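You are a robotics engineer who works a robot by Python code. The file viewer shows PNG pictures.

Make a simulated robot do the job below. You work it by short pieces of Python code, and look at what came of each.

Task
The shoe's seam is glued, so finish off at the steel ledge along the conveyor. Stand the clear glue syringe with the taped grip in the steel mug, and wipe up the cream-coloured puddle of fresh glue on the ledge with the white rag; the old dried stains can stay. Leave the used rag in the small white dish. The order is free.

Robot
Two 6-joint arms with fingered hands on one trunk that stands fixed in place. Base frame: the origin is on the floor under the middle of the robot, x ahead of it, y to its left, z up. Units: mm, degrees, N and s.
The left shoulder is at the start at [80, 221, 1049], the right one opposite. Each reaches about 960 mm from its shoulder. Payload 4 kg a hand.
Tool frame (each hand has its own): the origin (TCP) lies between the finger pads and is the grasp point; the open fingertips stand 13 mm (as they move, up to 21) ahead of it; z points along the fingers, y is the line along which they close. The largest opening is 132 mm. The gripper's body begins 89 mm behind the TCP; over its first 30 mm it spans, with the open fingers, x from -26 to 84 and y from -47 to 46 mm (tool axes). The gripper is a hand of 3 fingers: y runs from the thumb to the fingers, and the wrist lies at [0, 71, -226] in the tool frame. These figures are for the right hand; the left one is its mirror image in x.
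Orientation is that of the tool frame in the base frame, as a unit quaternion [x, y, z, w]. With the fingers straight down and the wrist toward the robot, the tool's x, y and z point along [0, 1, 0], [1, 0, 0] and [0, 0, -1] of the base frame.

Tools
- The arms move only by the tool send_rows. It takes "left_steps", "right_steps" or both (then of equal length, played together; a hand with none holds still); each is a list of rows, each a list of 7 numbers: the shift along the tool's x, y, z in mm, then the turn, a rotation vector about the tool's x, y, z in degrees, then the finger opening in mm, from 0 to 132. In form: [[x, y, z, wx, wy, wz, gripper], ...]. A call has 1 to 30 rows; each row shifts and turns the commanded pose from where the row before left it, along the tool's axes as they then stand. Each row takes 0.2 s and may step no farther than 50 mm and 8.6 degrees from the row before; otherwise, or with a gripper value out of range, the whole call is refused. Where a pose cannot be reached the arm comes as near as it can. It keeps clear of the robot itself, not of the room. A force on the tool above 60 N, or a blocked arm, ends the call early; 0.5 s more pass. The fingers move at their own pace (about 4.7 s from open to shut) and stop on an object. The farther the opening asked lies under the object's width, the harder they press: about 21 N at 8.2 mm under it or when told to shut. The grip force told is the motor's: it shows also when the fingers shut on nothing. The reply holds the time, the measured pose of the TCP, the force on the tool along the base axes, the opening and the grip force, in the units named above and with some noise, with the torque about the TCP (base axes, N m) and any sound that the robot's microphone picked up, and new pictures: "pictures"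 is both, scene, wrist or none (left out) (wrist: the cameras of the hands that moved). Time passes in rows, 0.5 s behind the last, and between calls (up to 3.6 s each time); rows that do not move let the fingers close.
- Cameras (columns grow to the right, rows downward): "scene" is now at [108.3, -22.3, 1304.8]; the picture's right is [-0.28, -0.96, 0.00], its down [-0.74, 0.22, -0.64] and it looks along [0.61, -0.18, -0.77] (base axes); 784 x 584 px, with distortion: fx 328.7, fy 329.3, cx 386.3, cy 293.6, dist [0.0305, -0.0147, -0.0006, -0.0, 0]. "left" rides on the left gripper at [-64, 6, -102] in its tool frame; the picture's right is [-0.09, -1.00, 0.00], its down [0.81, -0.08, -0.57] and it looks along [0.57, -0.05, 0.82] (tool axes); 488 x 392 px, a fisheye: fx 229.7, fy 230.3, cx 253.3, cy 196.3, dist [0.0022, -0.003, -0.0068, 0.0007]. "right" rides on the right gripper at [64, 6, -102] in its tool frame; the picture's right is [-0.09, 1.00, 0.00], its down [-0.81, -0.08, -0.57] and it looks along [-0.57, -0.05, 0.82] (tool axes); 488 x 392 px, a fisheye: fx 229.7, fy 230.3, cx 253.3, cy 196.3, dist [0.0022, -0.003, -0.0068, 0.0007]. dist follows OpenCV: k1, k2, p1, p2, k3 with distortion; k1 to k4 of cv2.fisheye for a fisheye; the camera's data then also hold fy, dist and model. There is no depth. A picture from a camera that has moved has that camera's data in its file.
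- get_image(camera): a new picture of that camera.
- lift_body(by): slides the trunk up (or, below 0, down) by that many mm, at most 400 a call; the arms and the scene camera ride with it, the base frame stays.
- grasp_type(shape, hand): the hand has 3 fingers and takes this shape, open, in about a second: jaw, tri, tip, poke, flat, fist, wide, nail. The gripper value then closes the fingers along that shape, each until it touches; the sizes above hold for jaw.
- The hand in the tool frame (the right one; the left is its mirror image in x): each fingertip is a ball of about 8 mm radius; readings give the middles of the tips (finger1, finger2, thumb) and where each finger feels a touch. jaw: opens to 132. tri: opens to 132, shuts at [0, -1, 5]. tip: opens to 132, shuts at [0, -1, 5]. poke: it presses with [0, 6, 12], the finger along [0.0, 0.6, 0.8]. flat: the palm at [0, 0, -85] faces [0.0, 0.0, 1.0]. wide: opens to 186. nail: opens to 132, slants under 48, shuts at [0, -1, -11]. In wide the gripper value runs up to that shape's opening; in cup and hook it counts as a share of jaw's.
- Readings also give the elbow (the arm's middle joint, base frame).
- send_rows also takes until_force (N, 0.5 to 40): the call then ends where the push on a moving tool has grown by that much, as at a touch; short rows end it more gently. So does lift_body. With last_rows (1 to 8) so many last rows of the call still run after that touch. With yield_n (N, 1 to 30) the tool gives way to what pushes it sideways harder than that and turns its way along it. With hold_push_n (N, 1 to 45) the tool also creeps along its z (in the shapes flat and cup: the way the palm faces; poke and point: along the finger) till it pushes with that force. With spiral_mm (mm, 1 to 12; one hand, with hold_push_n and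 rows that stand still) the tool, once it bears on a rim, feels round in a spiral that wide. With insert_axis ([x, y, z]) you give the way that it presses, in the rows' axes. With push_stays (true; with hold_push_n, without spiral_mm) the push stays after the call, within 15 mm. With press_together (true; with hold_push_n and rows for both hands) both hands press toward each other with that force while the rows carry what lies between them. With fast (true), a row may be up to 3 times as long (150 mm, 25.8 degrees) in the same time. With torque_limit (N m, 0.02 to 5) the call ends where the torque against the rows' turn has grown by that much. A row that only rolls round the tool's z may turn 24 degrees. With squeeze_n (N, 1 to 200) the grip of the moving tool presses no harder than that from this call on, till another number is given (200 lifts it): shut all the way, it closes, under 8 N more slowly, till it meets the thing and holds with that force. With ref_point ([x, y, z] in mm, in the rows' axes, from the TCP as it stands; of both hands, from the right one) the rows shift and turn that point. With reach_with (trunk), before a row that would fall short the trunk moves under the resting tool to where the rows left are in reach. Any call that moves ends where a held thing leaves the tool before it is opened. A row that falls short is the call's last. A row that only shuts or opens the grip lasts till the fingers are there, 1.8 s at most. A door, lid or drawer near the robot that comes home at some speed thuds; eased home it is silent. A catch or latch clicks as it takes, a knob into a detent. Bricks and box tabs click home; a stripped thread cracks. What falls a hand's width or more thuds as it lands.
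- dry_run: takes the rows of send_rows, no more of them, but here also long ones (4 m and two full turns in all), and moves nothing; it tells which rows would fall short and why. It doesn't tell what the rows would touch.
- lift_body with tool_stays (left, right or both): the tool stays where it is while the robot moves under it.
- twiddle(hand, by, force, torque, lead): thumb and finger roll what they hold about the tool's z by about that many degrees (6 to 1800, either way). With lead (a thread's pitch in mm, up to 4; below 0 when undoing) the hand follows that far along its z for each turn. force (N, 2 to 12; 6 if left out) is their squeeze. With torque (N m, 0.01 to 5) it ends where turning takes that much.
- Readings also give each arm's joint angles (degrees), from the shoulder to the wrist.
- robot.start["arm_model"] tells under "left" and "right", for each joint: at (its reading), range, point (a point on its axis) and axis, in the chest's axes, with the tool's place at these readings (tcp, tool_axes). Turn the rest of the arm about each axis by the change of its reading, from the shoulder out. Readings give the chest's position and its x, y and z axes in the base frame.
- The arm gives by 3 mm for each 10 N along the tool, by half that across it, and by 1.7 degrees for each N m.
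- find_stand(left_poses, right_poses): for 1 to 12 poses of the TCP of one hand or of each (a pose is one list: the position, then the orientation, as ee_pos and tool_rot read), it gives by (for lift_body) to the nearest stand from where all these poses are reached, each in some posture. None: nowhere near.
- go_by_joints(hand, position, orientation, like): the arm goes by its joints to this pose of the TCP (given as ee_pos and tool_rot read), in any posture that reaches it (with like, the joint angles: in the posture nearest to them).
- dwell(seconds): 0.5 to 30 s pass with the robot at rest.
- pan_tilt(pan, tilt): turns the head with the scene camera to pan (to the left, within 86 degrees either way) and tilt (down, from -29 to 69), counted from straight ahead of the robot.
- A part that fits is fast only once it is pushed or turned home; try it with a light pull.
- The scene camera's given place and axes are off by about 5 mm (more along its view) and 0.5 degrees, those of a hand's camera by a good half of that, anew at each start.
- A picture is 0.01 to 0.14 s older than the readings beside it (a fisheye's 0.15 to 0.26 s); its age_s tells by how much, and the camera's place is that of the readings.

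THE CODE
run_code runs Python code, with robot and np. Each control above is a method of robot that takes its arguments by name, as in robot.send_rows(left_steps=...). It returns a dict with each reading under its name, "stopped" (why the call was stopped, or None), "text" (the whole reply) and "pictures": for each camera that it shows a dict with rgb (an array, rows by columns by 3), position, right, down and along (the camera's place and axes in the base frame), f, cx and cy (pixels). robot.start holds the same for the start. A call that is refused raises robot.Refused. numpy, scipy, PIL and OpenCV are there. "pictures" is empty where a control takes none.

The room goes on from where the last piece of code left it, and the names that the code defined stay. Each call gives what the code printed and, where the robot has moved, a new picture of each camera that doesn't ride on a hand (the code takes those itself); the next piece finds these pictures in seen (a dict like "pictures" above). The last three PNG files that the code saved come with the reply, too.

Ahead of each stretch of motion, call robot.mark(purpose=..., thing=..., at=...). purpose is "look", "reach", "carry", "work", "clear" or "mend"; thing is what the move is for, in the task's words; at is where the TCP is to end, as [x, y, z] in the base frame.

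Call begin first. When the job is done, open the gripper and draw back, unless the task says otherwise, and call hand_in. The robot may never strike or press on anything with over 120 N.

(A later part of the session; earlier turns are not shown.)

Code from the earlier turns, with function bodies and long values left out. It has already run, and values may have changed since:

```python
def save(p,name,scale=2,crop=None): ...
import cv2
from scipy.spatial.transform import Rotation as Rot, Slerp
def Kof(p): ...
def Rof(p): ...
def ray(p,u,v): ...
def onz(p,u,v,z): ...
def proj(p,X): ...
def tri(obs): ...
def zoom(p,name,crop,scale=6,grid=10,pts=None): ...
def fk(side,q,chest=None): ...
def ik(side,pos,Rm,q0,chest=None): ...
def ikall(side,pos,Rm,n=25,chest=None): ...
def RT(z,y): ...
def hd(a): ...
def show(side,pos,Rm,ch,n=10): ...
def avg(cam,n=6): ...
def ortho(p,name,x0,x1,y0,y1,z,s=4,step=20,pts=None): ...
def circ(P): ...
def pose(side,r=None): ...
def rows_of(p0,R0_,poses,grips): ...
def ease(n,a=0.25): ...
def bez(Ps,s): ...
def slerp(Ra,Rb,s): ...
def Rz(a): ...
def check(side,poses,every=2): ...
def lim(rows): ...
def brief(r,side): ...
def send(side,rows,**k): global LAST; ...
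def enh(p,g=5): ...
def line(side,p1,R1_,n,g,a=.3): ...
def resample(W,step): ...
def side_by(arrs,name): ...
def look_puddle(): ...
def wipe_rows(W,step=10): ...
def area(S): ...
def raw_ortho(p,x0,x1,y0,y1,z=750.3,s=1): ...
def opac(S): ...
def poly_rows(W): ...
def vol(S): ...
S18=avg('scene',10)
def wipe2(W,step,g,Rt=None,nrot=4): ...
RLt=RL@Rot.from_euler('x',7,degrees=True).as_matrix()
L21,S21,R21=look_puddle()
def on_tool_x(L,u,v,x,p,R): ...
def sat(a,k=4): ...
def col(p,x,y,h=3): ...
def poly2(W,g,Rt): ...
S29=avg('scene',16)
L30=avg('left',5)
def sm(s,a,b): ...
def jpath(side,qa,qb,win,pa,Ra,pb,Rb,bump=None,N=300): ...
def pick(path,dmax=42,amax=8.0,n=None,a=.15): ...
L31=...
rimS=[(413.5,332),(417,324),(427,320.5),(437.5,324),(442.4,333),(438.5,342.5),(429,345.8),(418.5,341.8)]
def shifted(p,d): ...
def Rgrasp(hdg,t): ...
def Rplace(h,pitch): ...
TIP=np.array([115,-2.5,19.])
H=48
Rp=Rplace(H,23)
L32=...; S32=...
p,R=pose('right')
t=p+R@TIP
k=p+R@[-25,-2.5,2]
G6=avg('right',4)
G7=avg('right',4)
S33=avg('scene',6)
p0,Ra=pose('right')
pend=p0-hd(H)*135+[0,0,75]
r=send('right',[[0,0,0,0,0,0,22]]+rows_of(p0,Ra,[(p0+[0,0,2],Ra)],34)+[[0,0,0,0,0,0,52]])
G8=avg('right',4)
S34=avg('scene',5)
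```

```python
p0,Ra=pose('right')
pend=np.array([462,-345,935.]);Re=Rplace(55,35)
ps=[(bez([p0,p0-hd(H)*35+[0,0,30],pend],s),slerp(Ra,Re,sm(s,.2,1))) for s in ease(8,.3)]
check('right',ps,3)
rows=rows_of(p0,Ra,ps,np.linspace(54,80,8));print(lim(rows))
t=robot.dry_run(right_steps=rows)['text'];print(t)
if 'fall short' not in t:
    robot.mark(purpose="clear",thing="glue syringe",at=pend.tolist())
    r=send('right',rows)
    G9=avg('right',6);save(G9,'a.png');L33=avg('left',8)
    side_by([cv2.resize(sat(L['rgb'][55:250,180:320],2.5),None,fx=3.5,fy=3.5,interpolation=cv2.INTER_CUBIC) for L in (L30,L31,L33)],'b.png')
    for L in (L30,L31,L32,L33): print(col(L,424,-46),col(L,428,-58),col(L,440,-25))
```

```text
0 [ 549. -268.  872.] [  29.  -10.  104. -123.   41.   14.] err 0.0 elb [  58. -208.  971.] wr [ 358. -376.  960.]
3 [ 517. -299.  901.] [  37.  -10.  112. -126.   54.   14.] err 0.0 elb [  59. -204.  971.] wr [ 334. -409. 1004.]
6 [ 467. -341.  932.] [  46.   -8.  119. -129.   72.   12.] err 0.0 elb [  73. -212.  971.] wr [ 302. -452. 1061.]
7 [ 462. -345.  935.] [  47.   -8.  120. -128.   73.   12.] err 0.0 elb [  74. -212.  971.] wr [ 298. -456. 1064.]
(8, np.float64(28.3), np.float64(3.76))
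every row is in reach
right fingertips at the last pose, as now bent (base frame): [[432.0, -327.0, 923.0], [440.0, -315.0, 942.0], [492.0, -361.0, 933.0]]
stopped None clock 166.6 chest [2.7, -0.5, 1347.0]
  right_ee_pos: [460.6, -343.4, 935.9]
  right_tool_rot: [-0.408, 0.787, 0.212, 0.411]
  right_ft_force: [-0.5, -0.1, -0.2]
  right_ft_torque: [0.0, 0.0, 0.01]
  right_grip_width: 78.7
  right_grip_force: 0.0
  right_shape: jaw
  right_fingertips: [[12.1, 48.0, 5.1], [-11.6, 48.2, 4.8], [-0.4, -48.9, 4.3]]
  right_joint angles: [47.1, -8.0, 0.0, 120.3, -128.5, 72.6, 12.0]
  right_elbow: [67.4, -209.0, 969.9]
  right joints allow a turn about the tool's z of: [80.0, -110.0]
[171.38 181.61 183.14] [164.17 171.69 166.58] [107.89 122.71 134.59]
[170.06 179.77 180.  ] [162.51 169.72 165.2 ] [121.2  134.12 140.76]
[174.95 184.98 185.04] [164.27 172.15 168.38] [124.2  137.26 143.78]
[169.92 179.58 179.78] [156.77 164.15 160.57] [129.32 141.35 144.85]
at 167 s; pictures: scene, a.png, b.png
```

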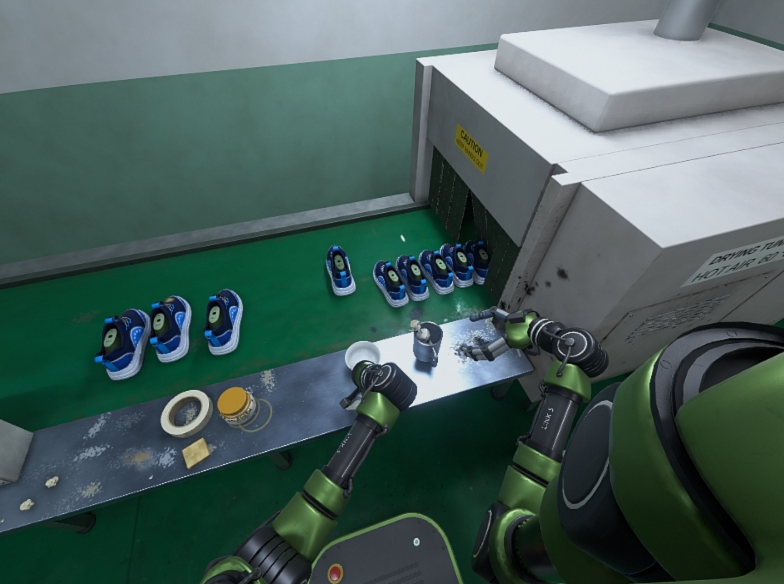

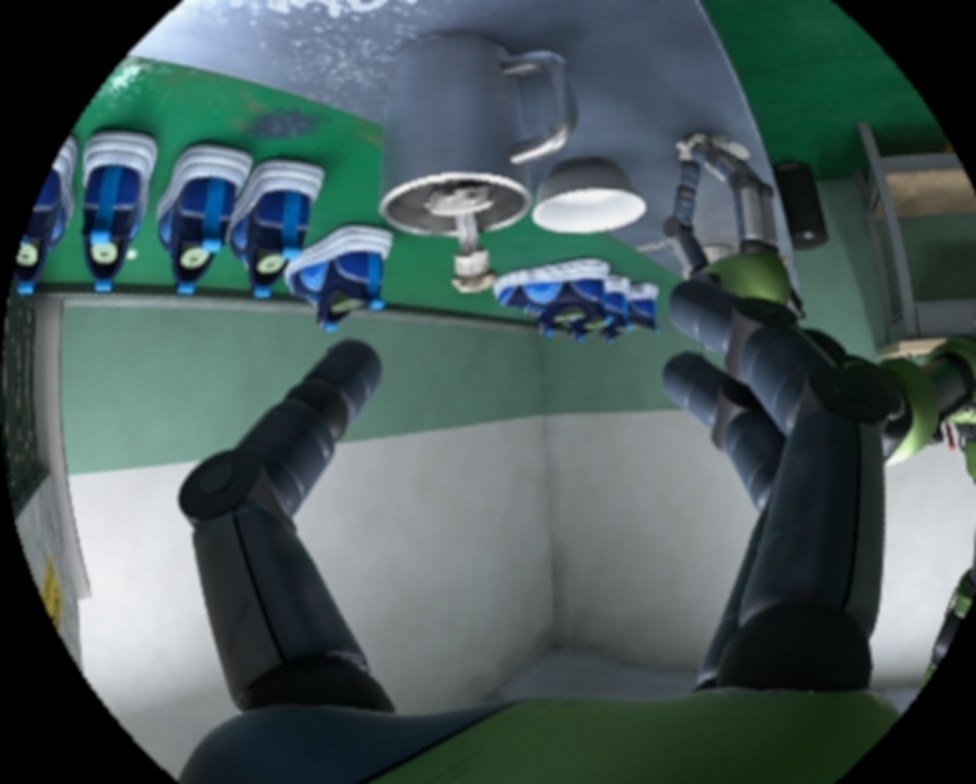

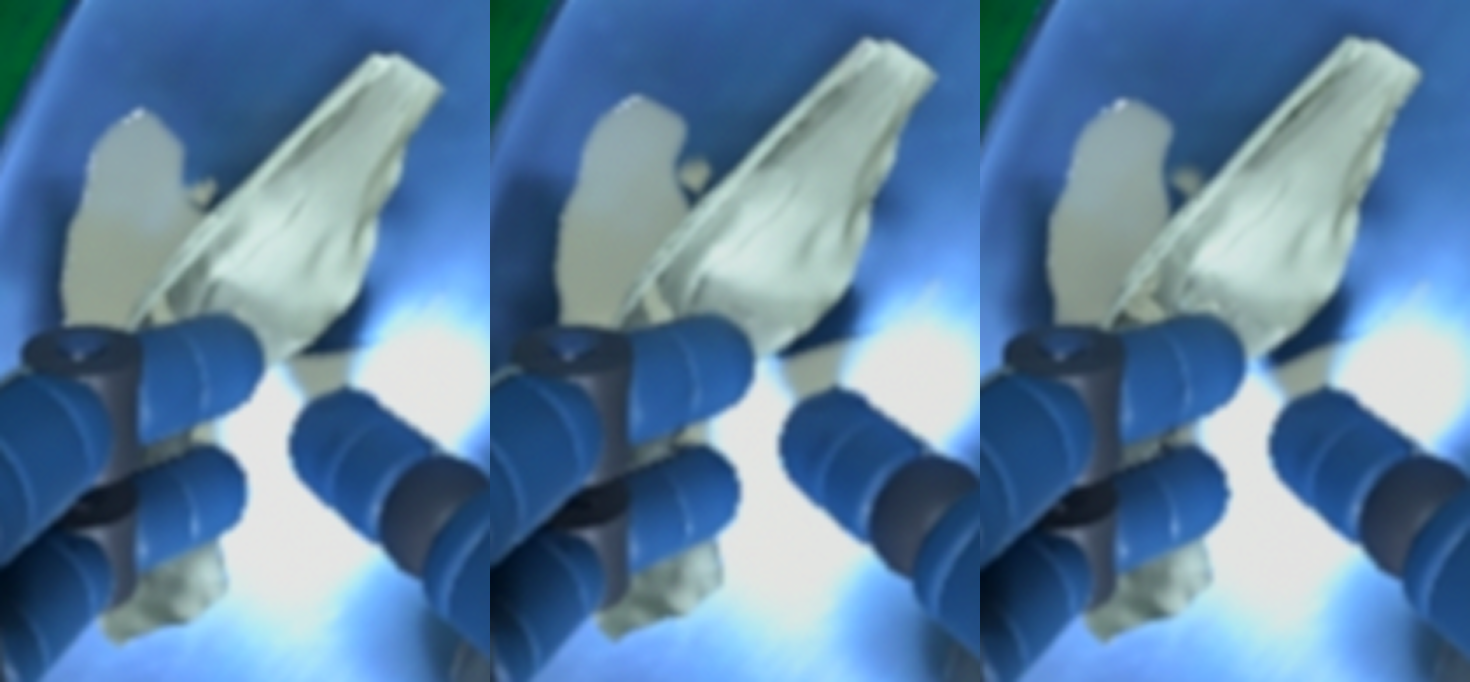

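```python
robot.mark(purpose="work",thing="puddle of fresh glue",at=[455,38,766])
rows=wipe2([[444,-62],[436,-42],[440,-10],[455,38]],5,4,RLt,22);print(lim(rows))
r=send('left',rows,hold_push_n=3)
L34=avg('left',8);S35=avg('scene',16);G10=avg('right',6)
save(L34,'a.png')
side_by([sat(raw_ortho(S,405,495,-105,-15,s=4)[0],3) for S in (S18,S21,S29,S35)],'b.png')
for n,S in dict(S21=S21,S29=S29,S35=S35).items():
    print(n,col(S,431,-55),col(S,436,-62),col(S,450,-68),col(S,466,-68),col(S,450,-100))
ortho(L34,'c.png',395,540,-120,110,750.3,5,10)
```

```text
(25, np.float64(4.9), np.float64(1.15))
stopped None clock 172.1 chest [0.4, -1.8, 1348.5]
  left_ee_pos: [455.5, 38.3, 766.8]
  left_tool_rot: [0.706, -0.705, 0.044, -0.045]
  left_ft_force: [-0.2, -1.0, 3.1]
  left_ft_torque: [0.02, 0.07, 0.0]
  left_grip_width: 4.6
  left_grip_force: 0.1
  left_shape: jaw
  left_fingertips: [[-12.7, 10.2, 5.0], [11.2, 10.2, 6.2], [0.5, -10.9, 3.9]]
  left_joint angles: [-33.2, -7.8, 0.0, 105.8, -28.0, -59.0, -140.7]
  left_elbow: [68.8, 229.5, 971.6]
  left joints allow a turn about the tool's z of: [20.0, -90.0]
S21 [142.1  159.76 174.08] [146.44 166.95 183.7 ] [150.2  171.11 191.56] [148.29 167.08 185.89] [177.15 205.39 229.8 ]
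S29 [135.48 154.34 171.68] [142.28 163.34 183.32] [147.2  169.18 191.73] [145.04 164.3  185.22] [176.56 204.58 230.12]
S35 [137.35 156.19 174.14] [137.93 161.32 188.66] [142.59 166.04 194.4 ] [141.96 161.31 182.35] [172.89 201.47 228.96]
at 172 s; pictures: scene, a.png, b.png, c.png
```

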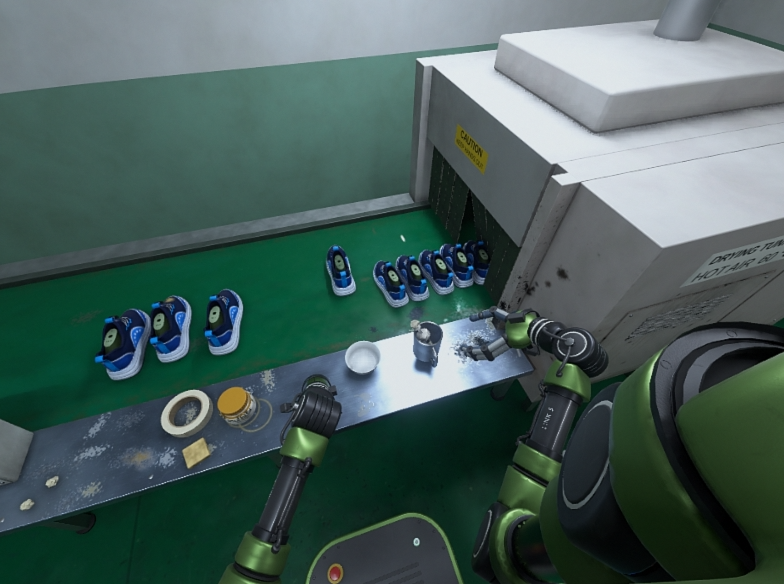

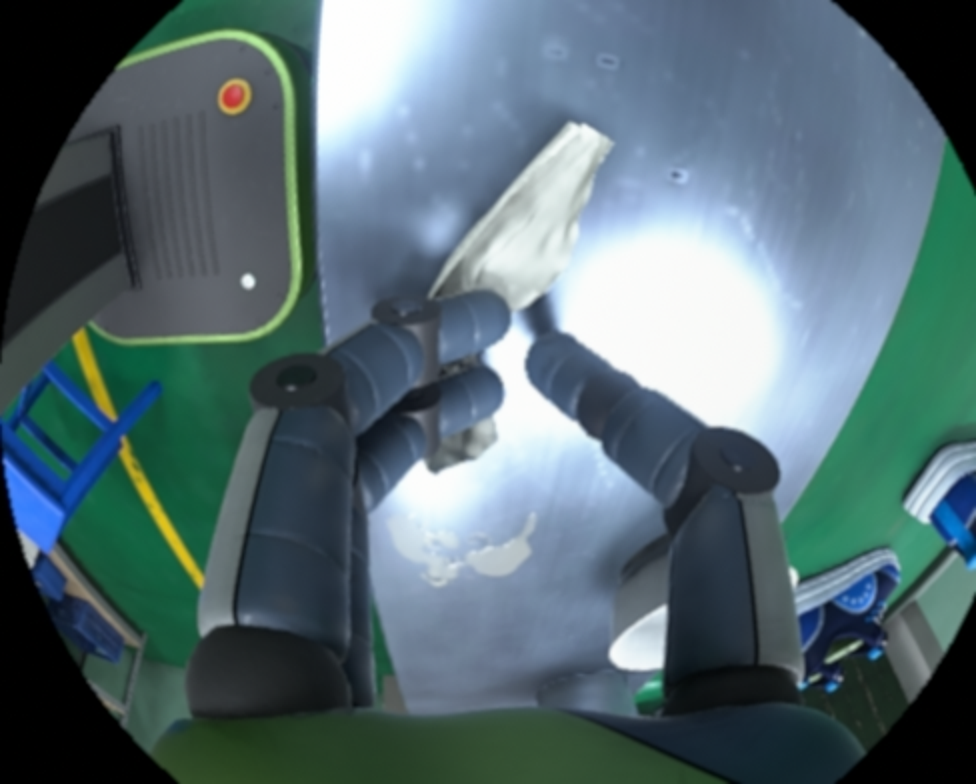

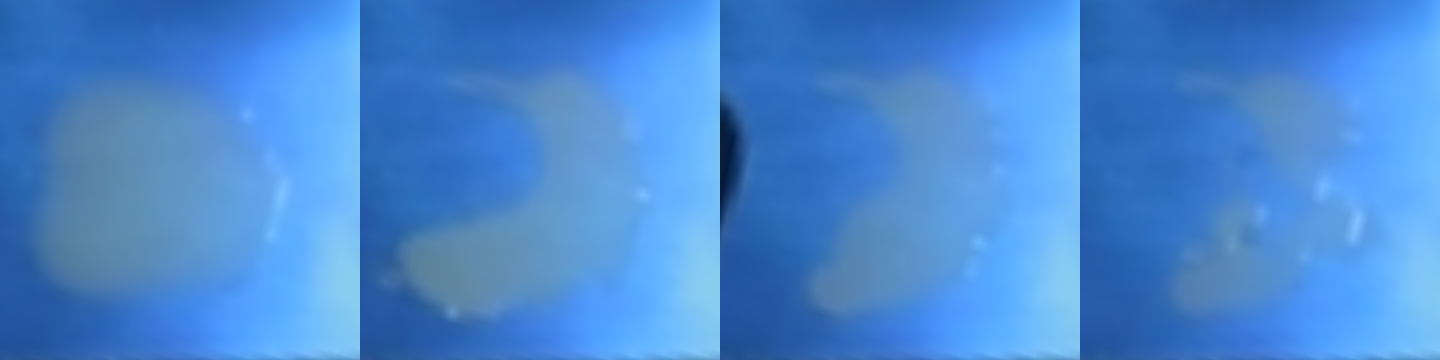

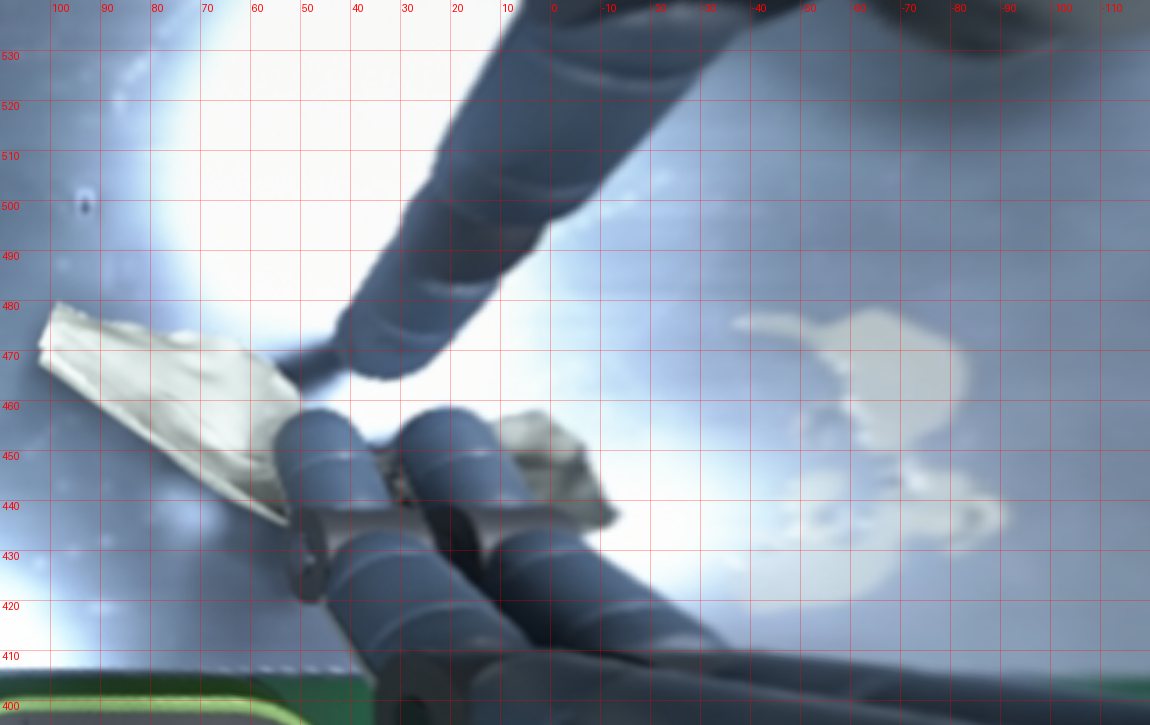

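```python
RLy=Rz(58)@RLt
rows=wipe2([[456,5],[455,-28],[453,-56]],5,4,RLy,18);print(lim(rows))
t=robot.dry_run(left_steps=rows+[[0,0,-30,0,0,0,4]])['text'];print(t)
if 'fall short' not in t:
    robot.mark(purpose="work",thing="puddle of fresh glue",at=[453,-56,766])
    r=send('left',rows,hold_push_n=2)
    L35=avg('left',6);save(L35,'a.png');ortho(L35,'c.png',395,540,-140,40,750.3,5,10)
```

```text
(19, np.float64(5.0), np.float64(3.22))
every row is in reach
left fingertips at the last pose, as now bent (base frame): [[436.0, -59.0, 789.0], [457.0, -72.0, 789.0], [457.0, -48.0, 792.0]]
stopped None clock 176.6 chest [1.8, -1.7, 1348.2]
  left_ee_pos: [453.3, -54.3, 765.1]
  left_tool_rot: [0.959, -0.277, 0.015, -0.059]
  left_ft_force: [0.9, 1.4, 3.9]
  left_ft_torque: [0.01, 0.07, 0.0]
  left_grip_width: 4.5
  left_grip_force: 0.1
  left_shape: jaw
  left_fingertips: [[-12.0, 10.6, 5.6], [12.6, 9.8, 5.0], [0.5, -10.9, 3.9]]
  left_joint angles: [-48.1, 15.4, 0.0, 78.5, -46.5, -104.4, -81.9]
  left_elbow: [167.4, 121.1, 996.6]
  left joints allow a turn about the tool's z of: [90.0, -20.0]
at 177 s; pictures: scene, a.png, c.png
```

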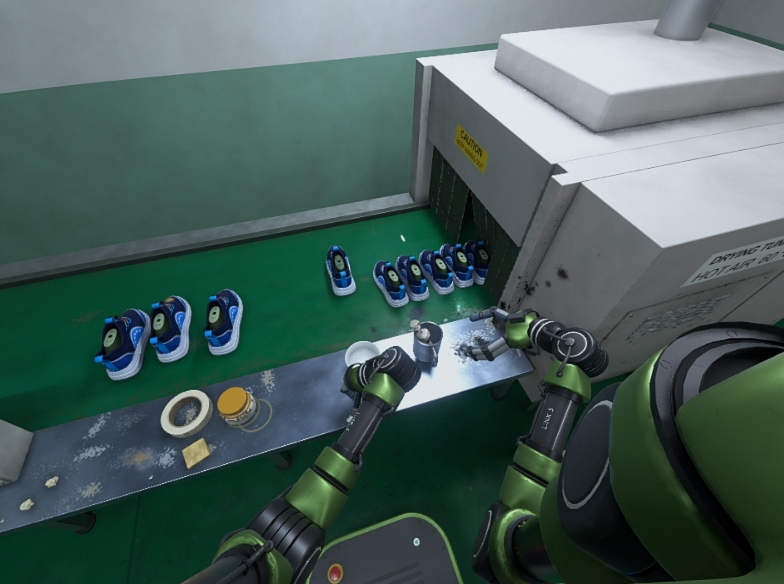

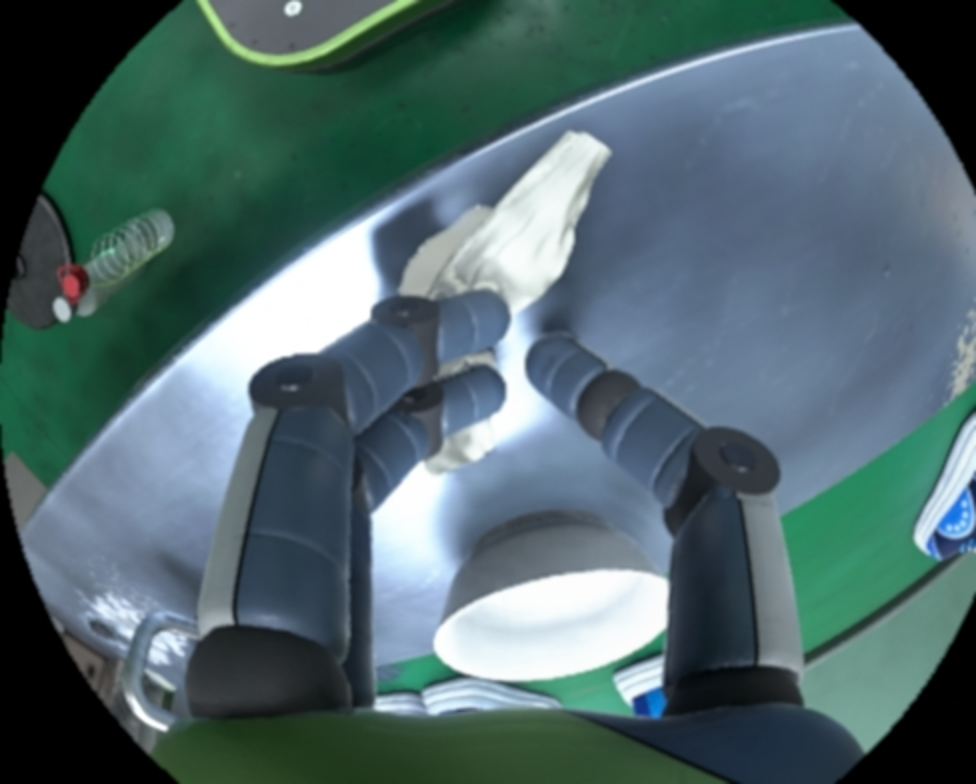

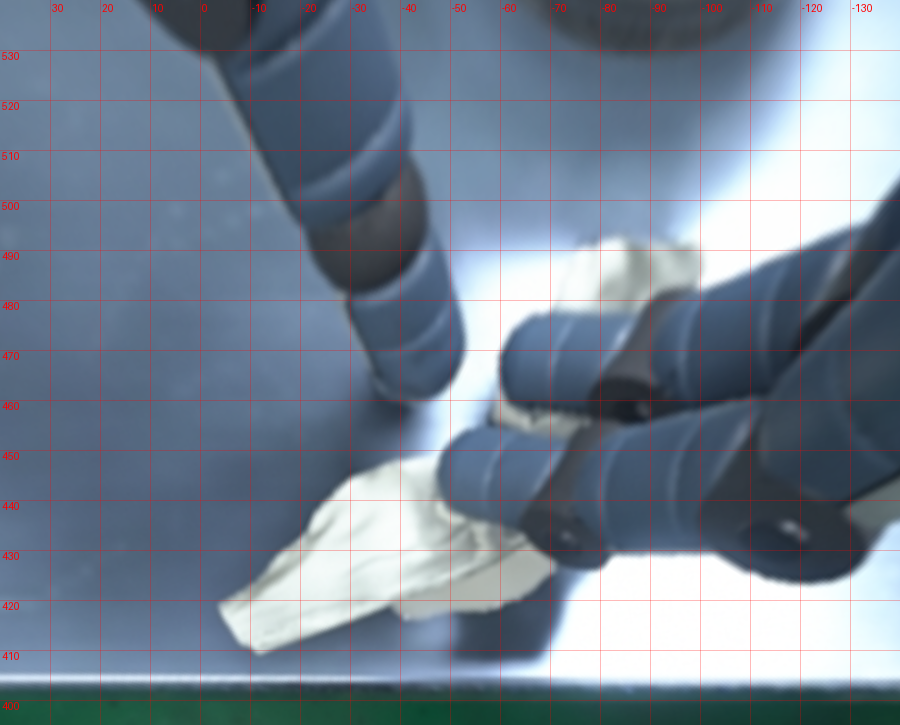

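```python
p0,Ra=pose('left')
r=send('left',rows_of(p0,Ra,[(p0+[0,0,d],Ra) for d in (4,9,13)],4))
L36=avg('left',6)
r=robot.dwell(seconds=20);LAST=r
L37=avg('left',8);G11=avg('right',6)
side_by([cv2.resize(sat(L['rgb'][55:270,170:330],2.5),None,fx=4,fy=4,interpolation=cv2.INTER_CUBIC) for L in (L36,L37)],'b.png')
zoom(G11,'a.png',(310,40,410,130),9)
```

```text
stopped None clock 177.7 chest [2.1, -1.9, 1348.1]
  left_ee_pos: [452.2, -55.3, 777.3]
  left_tool_rot: [0.958, -0.279, 0.015, -0.058]
  left_ft_force: [0.1, 0.0, 0.9]
  left_ft_torque: [0.0, -0.02, 0.02]
  left_grip_width: 4.4
  left_grip_force: 0.0
  left_shape: jaw
  left_fingertips: [[-12.0, 10.6, 6.1], [11.4, 10.1, 4.5], [0.5, -10.9, 3.9]]
  left_joint angles: [-48.2, 15.3, 0.0, 80.7, -46.8, -105.6, -83.5]
  left_elbow: [170.0, 119.1, 996.3]
  left joints allow a turn about the tool's z of: [90.0, -10.0]
at 198 s; pictures: scene, b.png, a.png
```

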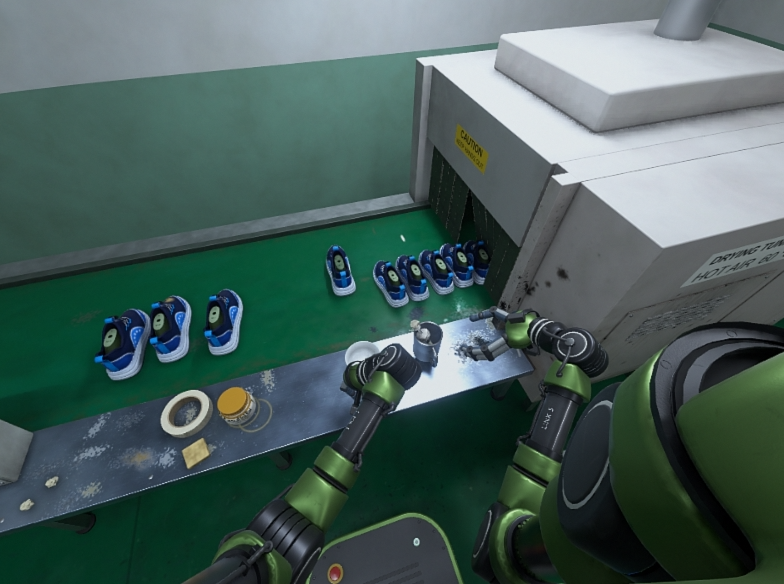

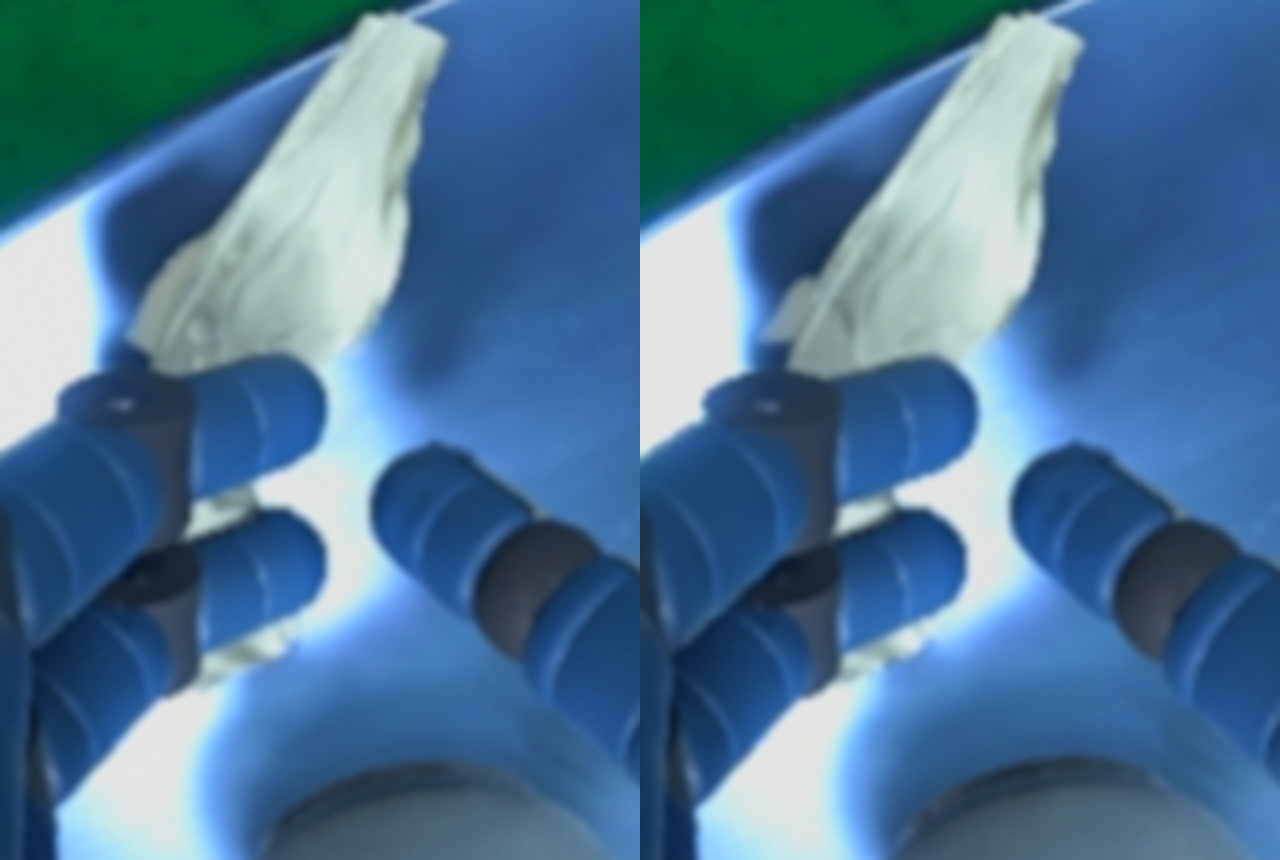

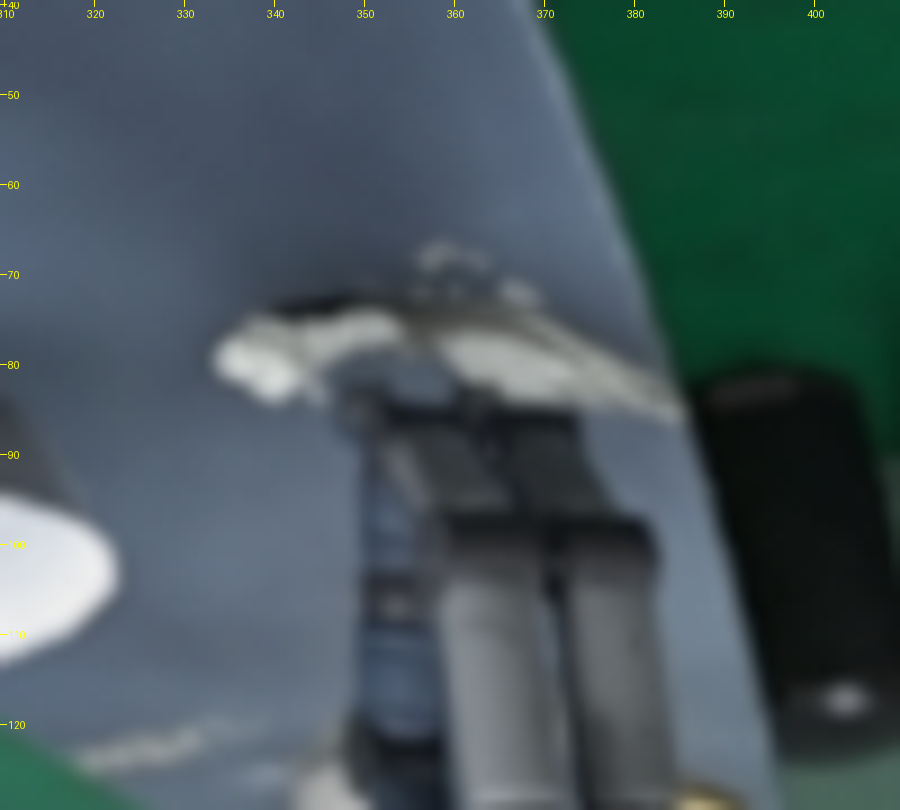

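```python
RLy=Rz(22)@RLt
robot.mark(purpose="work",thing="puddle of fresh glue",at=[441,-88,767])
p0,Ra=pose('left')
r=send('left',rows_of(p0,Ra,[(p0+[-.7*k,-1*k,-d],Ra) for k,d in ((1,4),(2,8),(3,10))],4)+[[0,0,0,0,0,0,4]]*2,hold_push_n=1.5)
rows=wipe2([[446,-72],[441,-88]],3,4,RLy,11);print(lim(rows))
r=send('left',rows,hold_push_n=1.5)
L38=avg('left',6);save(L38,'a.png');ortho(L38,'c.png',395,540,-140,40,750.3,5,10)
G12=avg('right',6);zoom(G12,'b.png',(310,30,410,120),9)
```

```text
stopped None clock 198.9 chest [1.9, -1.9, 1348.2]
  left_ee_pos: [451.8, -57.6, 766.6]
  left_tool_rot: [0.958, -0.279, 0.015, -0.058]
  left_ft_force: [-0.7, 0.4, 2.8]
  left_mean force: [0.42, 0.57, 1.03]
  left_ft_torque: [-0.03, 0.01, 0.0]
  left_grip_width: 4.5
  left_grip_force: 0.0
  left_shape: jaw
  left_fingertips: [[-12.0, 10.6, 5.6], [11.4, 10.1, 4.5], [0.5, -10.9, 3.9]]
  left_joint angles: [-48.6, 15.5, 0.0, 78.3, -46.4, -104.5, -81.7]
  left_elbow: [171.2, 118.0, 997.1]
  left joints allow a turn about the tool's z of: [90.0, -20.0]
(11, np.float64(2.9), np.float64(3.23))
stopped None clock 201.7 chest [1.8, -1.7, 1348.1]
  left_ee_pos: [440.4, -87.5, 766.2]
  left_tool_rot: [0.83, -0.555, 0.035, -0.051]
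  left_ft_force: [0.8, 0.6, 2.5]
  left_ft_torque: [0.03, 0.03, 0.01]
  left_grip_width: 5.5
  left_grip_force: 0.1
  left_shape: jaw
  left_fingertips: [[-12.0, 10.6, 5.6], [11.4, 10.1, 4.5], [0.5, -10.9, 3.9]]
  left_joint angles: [-52.1, 8.5, 0.0, 87.7, -45.4, -82.9, -104.9]
  left_elbow: [137.6, 149.5, 983.6]
  left joints allow a turn about the tool's z of: [60.0, -50.0]
at 202 s; pictures: scene, a.png, c.png, b.png
```

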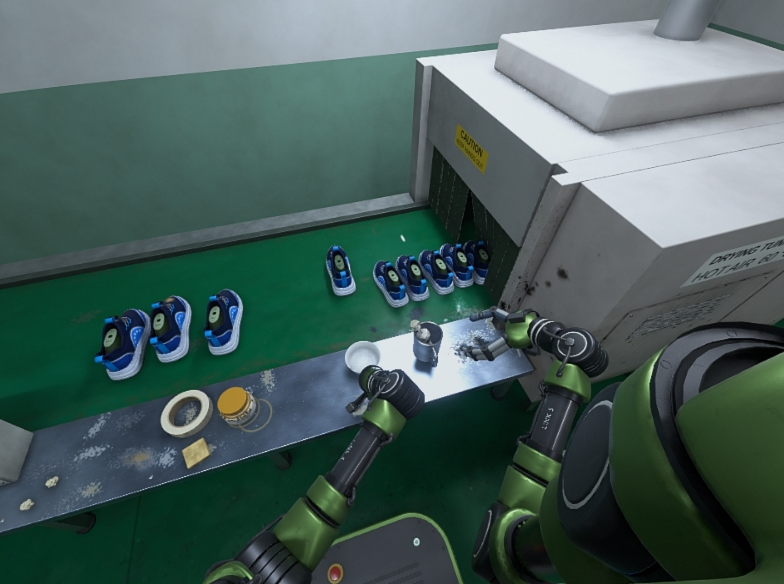

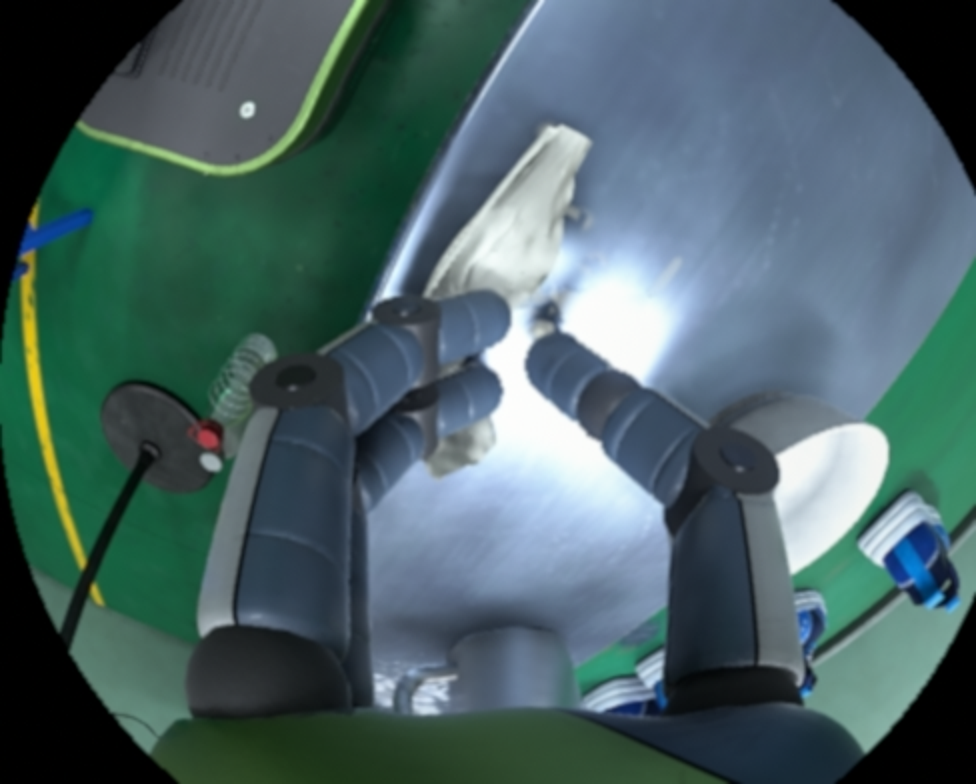

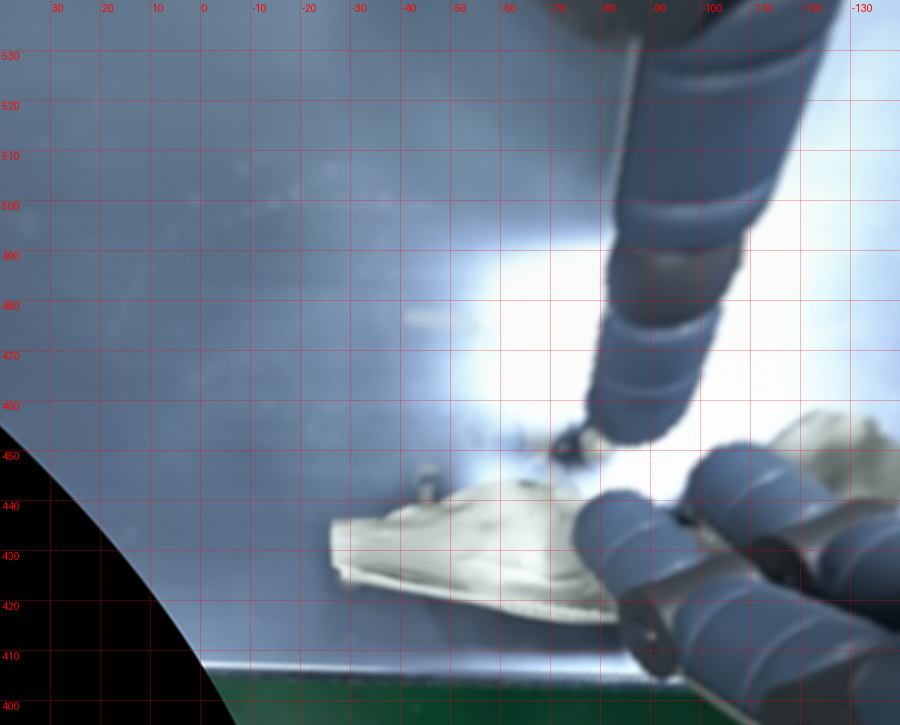

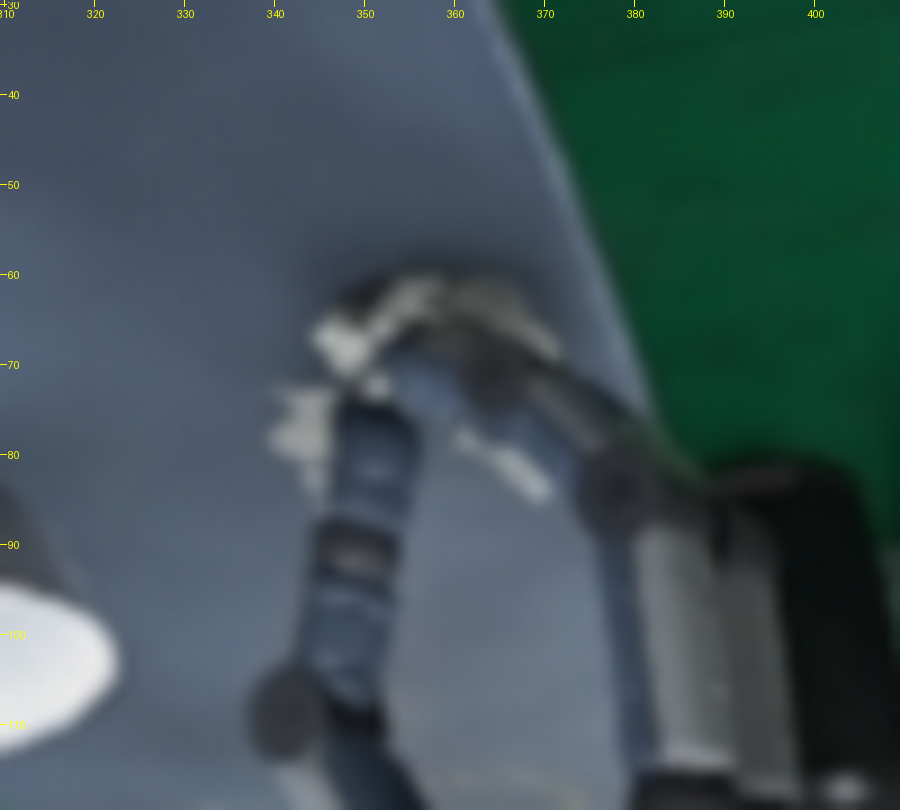

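```python
p0,Ra=pose('left')
r=send('left',rows_of(p0,Ra,[(p0+[0,0,4],Ra)],4))
r=robot.dwell(seconds=14);LAST=r;print(r['left_mean force'])
robot.mark(purpose="work",thing="puddle of fresh glue",at=[471,-98,767])
RLy=Rz(12)@RLt
p0,Ra=pose('left')
r=send('left',rows_of(p0,Ra,[(p0+[0,0,-2.5],Ra)],4)+[[0,0,0,0,0,0,4]]+wipe2([[456,-93],[471,-98]],3,4,RLy,10),hold_push_n=1.2)
L39=avg('left',6);save(L39,'a.png');ortho(L39,'c.png',395,540,-140,40,750.3,5,10)
G13=avg('right',6);zoom(G13,'b.png',(300,30,400,120),9)
```

```text
stopped None clock 202.5 chest [1.9, -1.9, 1348.1]
  left_ee_pos: [439.6, -87.6, 769.1]
  left_tool_rot: [0.83, -0.555, 0.035, -0.052]
  left_ft_force: [0.0, -0.1, 0.8]
  left_ft_torque: [0.01, 0.0, 0.01]
  left_grip_width: 3.8
  left_grip_force: 0.0
  left_shape: jaw
  left_fingertips: [[-12.6, 9.8, 5.9], [11.4, 9.9, 6.5], [0.5, -10.9, 3.9]]
  left_joint angles: [-52.2, 8.4, 0.0, 88.3, -45.3, -83.2, -105.2]
  left_elbow: [137.6, 149.5, 983.6]
  left joints allow a turn about the tool's z of: [60.0, -50.0]
[-0.04, -0.01, 0.0]
stopped None clock 219.8 chest [2.1, -1.9, 1348.1]
  left_ee_pos: [471.7, -99.4, 766.1]
  left_tool_rot: [0.775, -0.629, 0.039, -0.045]
  left_ft_force: [-0.3, 0.2, 0.9]
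  left_ft_torque: [-0.05, -0.02, 0.01]
  left_grip_width: 5.0
  left_grip_force: 0.0
  left_shape: jaw
  left_fingertips: [[-12.9, 10.5, 5.9], [12.0, 10.4, 4.6], [0.5, -10.9, 3.9]]
  left_joint angles: [-48.9, 10.3, 0.0, 85.4, -41.6, -73.2, -114.9]
  left_elbow: [150.4, 141.1, 988.2]
  left joints allow a turn about the tool's z of: [40.0, -70.0]
at 220 s; pictures: scene, a.png, c.png, b.png
```

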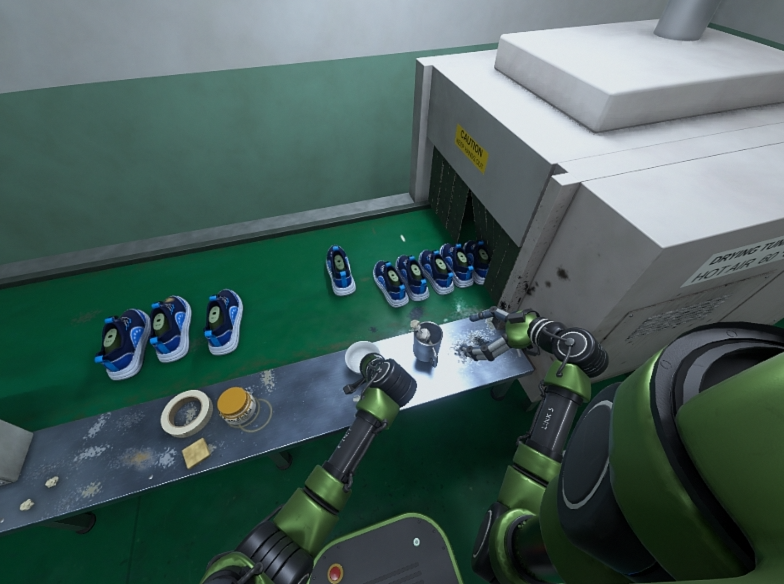

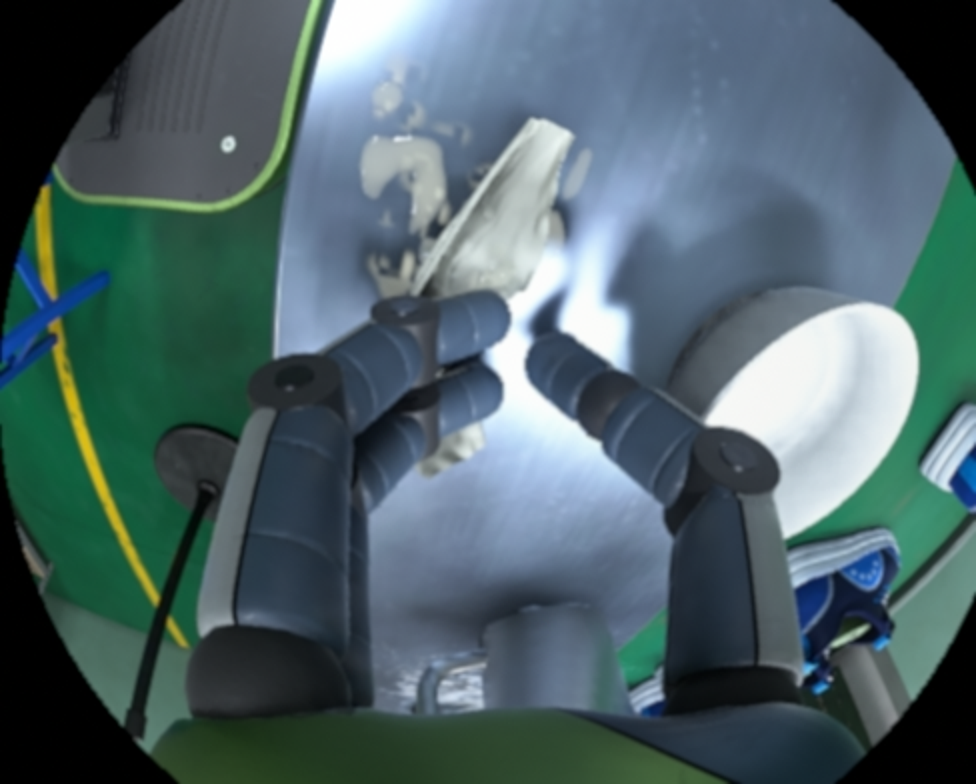

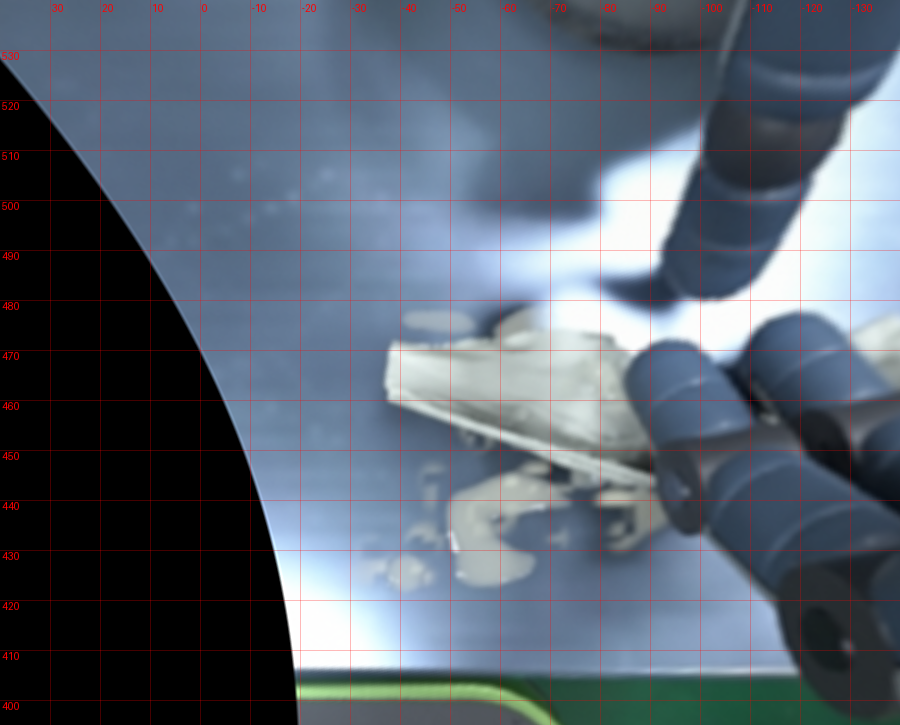

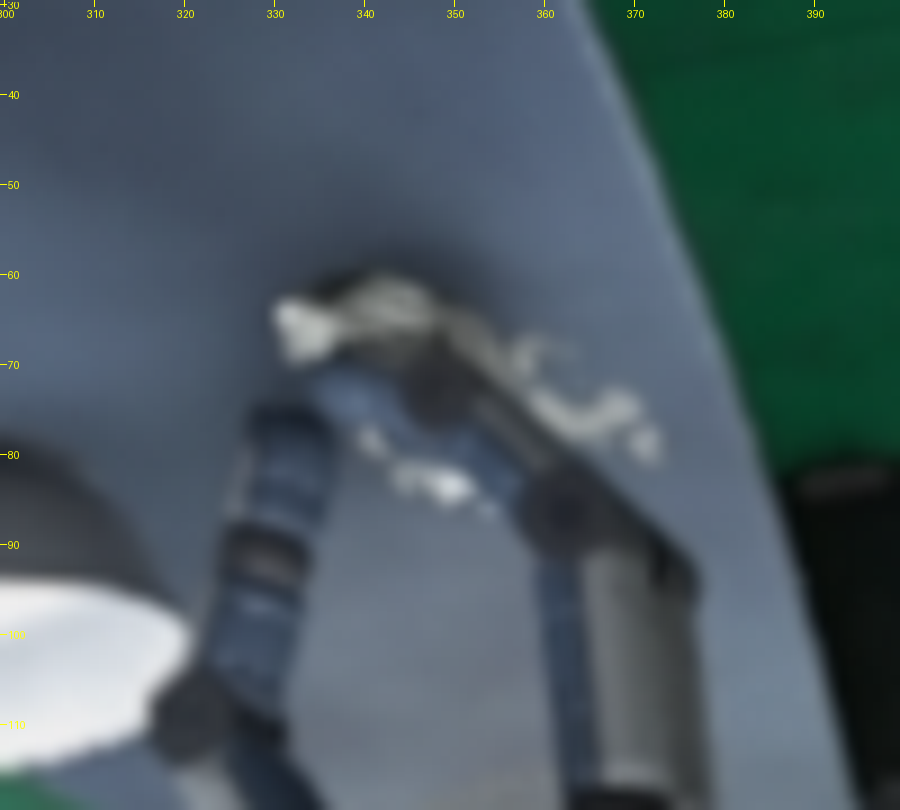

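```python
def rub(c,rad,turns,yaw,F=4,lead=None,a0=0,calls=2):
    Rt=Rz(yaw)@RLt
    p0,Ra=pose('left')
    st=np.array(c)+rad*hd(a0)[:2]
    d=np.linalg.norm(st-p0[:2]);da=np.degrees(Rot.from_matrix(Ra.T@Rt).magnitude())
    nl=int(max(2,np.ceil(d/5),np.ceil(da/4)))
    N=30*calls
    P=[(np.r_[p0[:2]+(st-p0[:2])*(i+1)/nl,p0[2]],slerp(Ra,Rt,(i+1)/nl)) for i in range(nl)]
    P+=[(np.r_[np.array(c)+rad*hd(a0+360*turns*(i+1)/(N-nl))[:2],p0[2]],Rt) for i in range(N-nl)]
    rows=rows_of(p0,Ra,P,4)
    global LAST
    for k in range(calls):
        r=robot.send_rows(left_steps=rows[30*k:30*k+30],hold_push_n=F);LAST=r
        print(r['clock'],r['stopped'],r['left_ee_pos'],r['left_ft_force'],r.get('left_touch'))
        if r['stopped']: break
def view():
    L=avg('left',6);G=avg('right',6)
    save(L,'a.png');ortho(L,'c.png',395,540,-140,40,750.3,5,10);zoom(G,'b.png',(300,35,400,125),9)
    return L,G
robot.mark(purpose="work",thing="puddle of fresh glue",at=[466,-58,766])
rub([466,-58],6,2,45,a0=-60,calls=3)
L40,G14=view()
```

```text
226.2 None [464.6, -53.1, 764.5] [1.6, 0.8, 3.7] None
232.7 None [471.3, -55.5, 766.4] [-0.6, -1.0, 2.7] None
239.2 None [468.9, -63.5, 766.5] [-0.7, -0.4, 3.1] None
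at 239 s; pictures: scene, a.png, c.png, b.png
```

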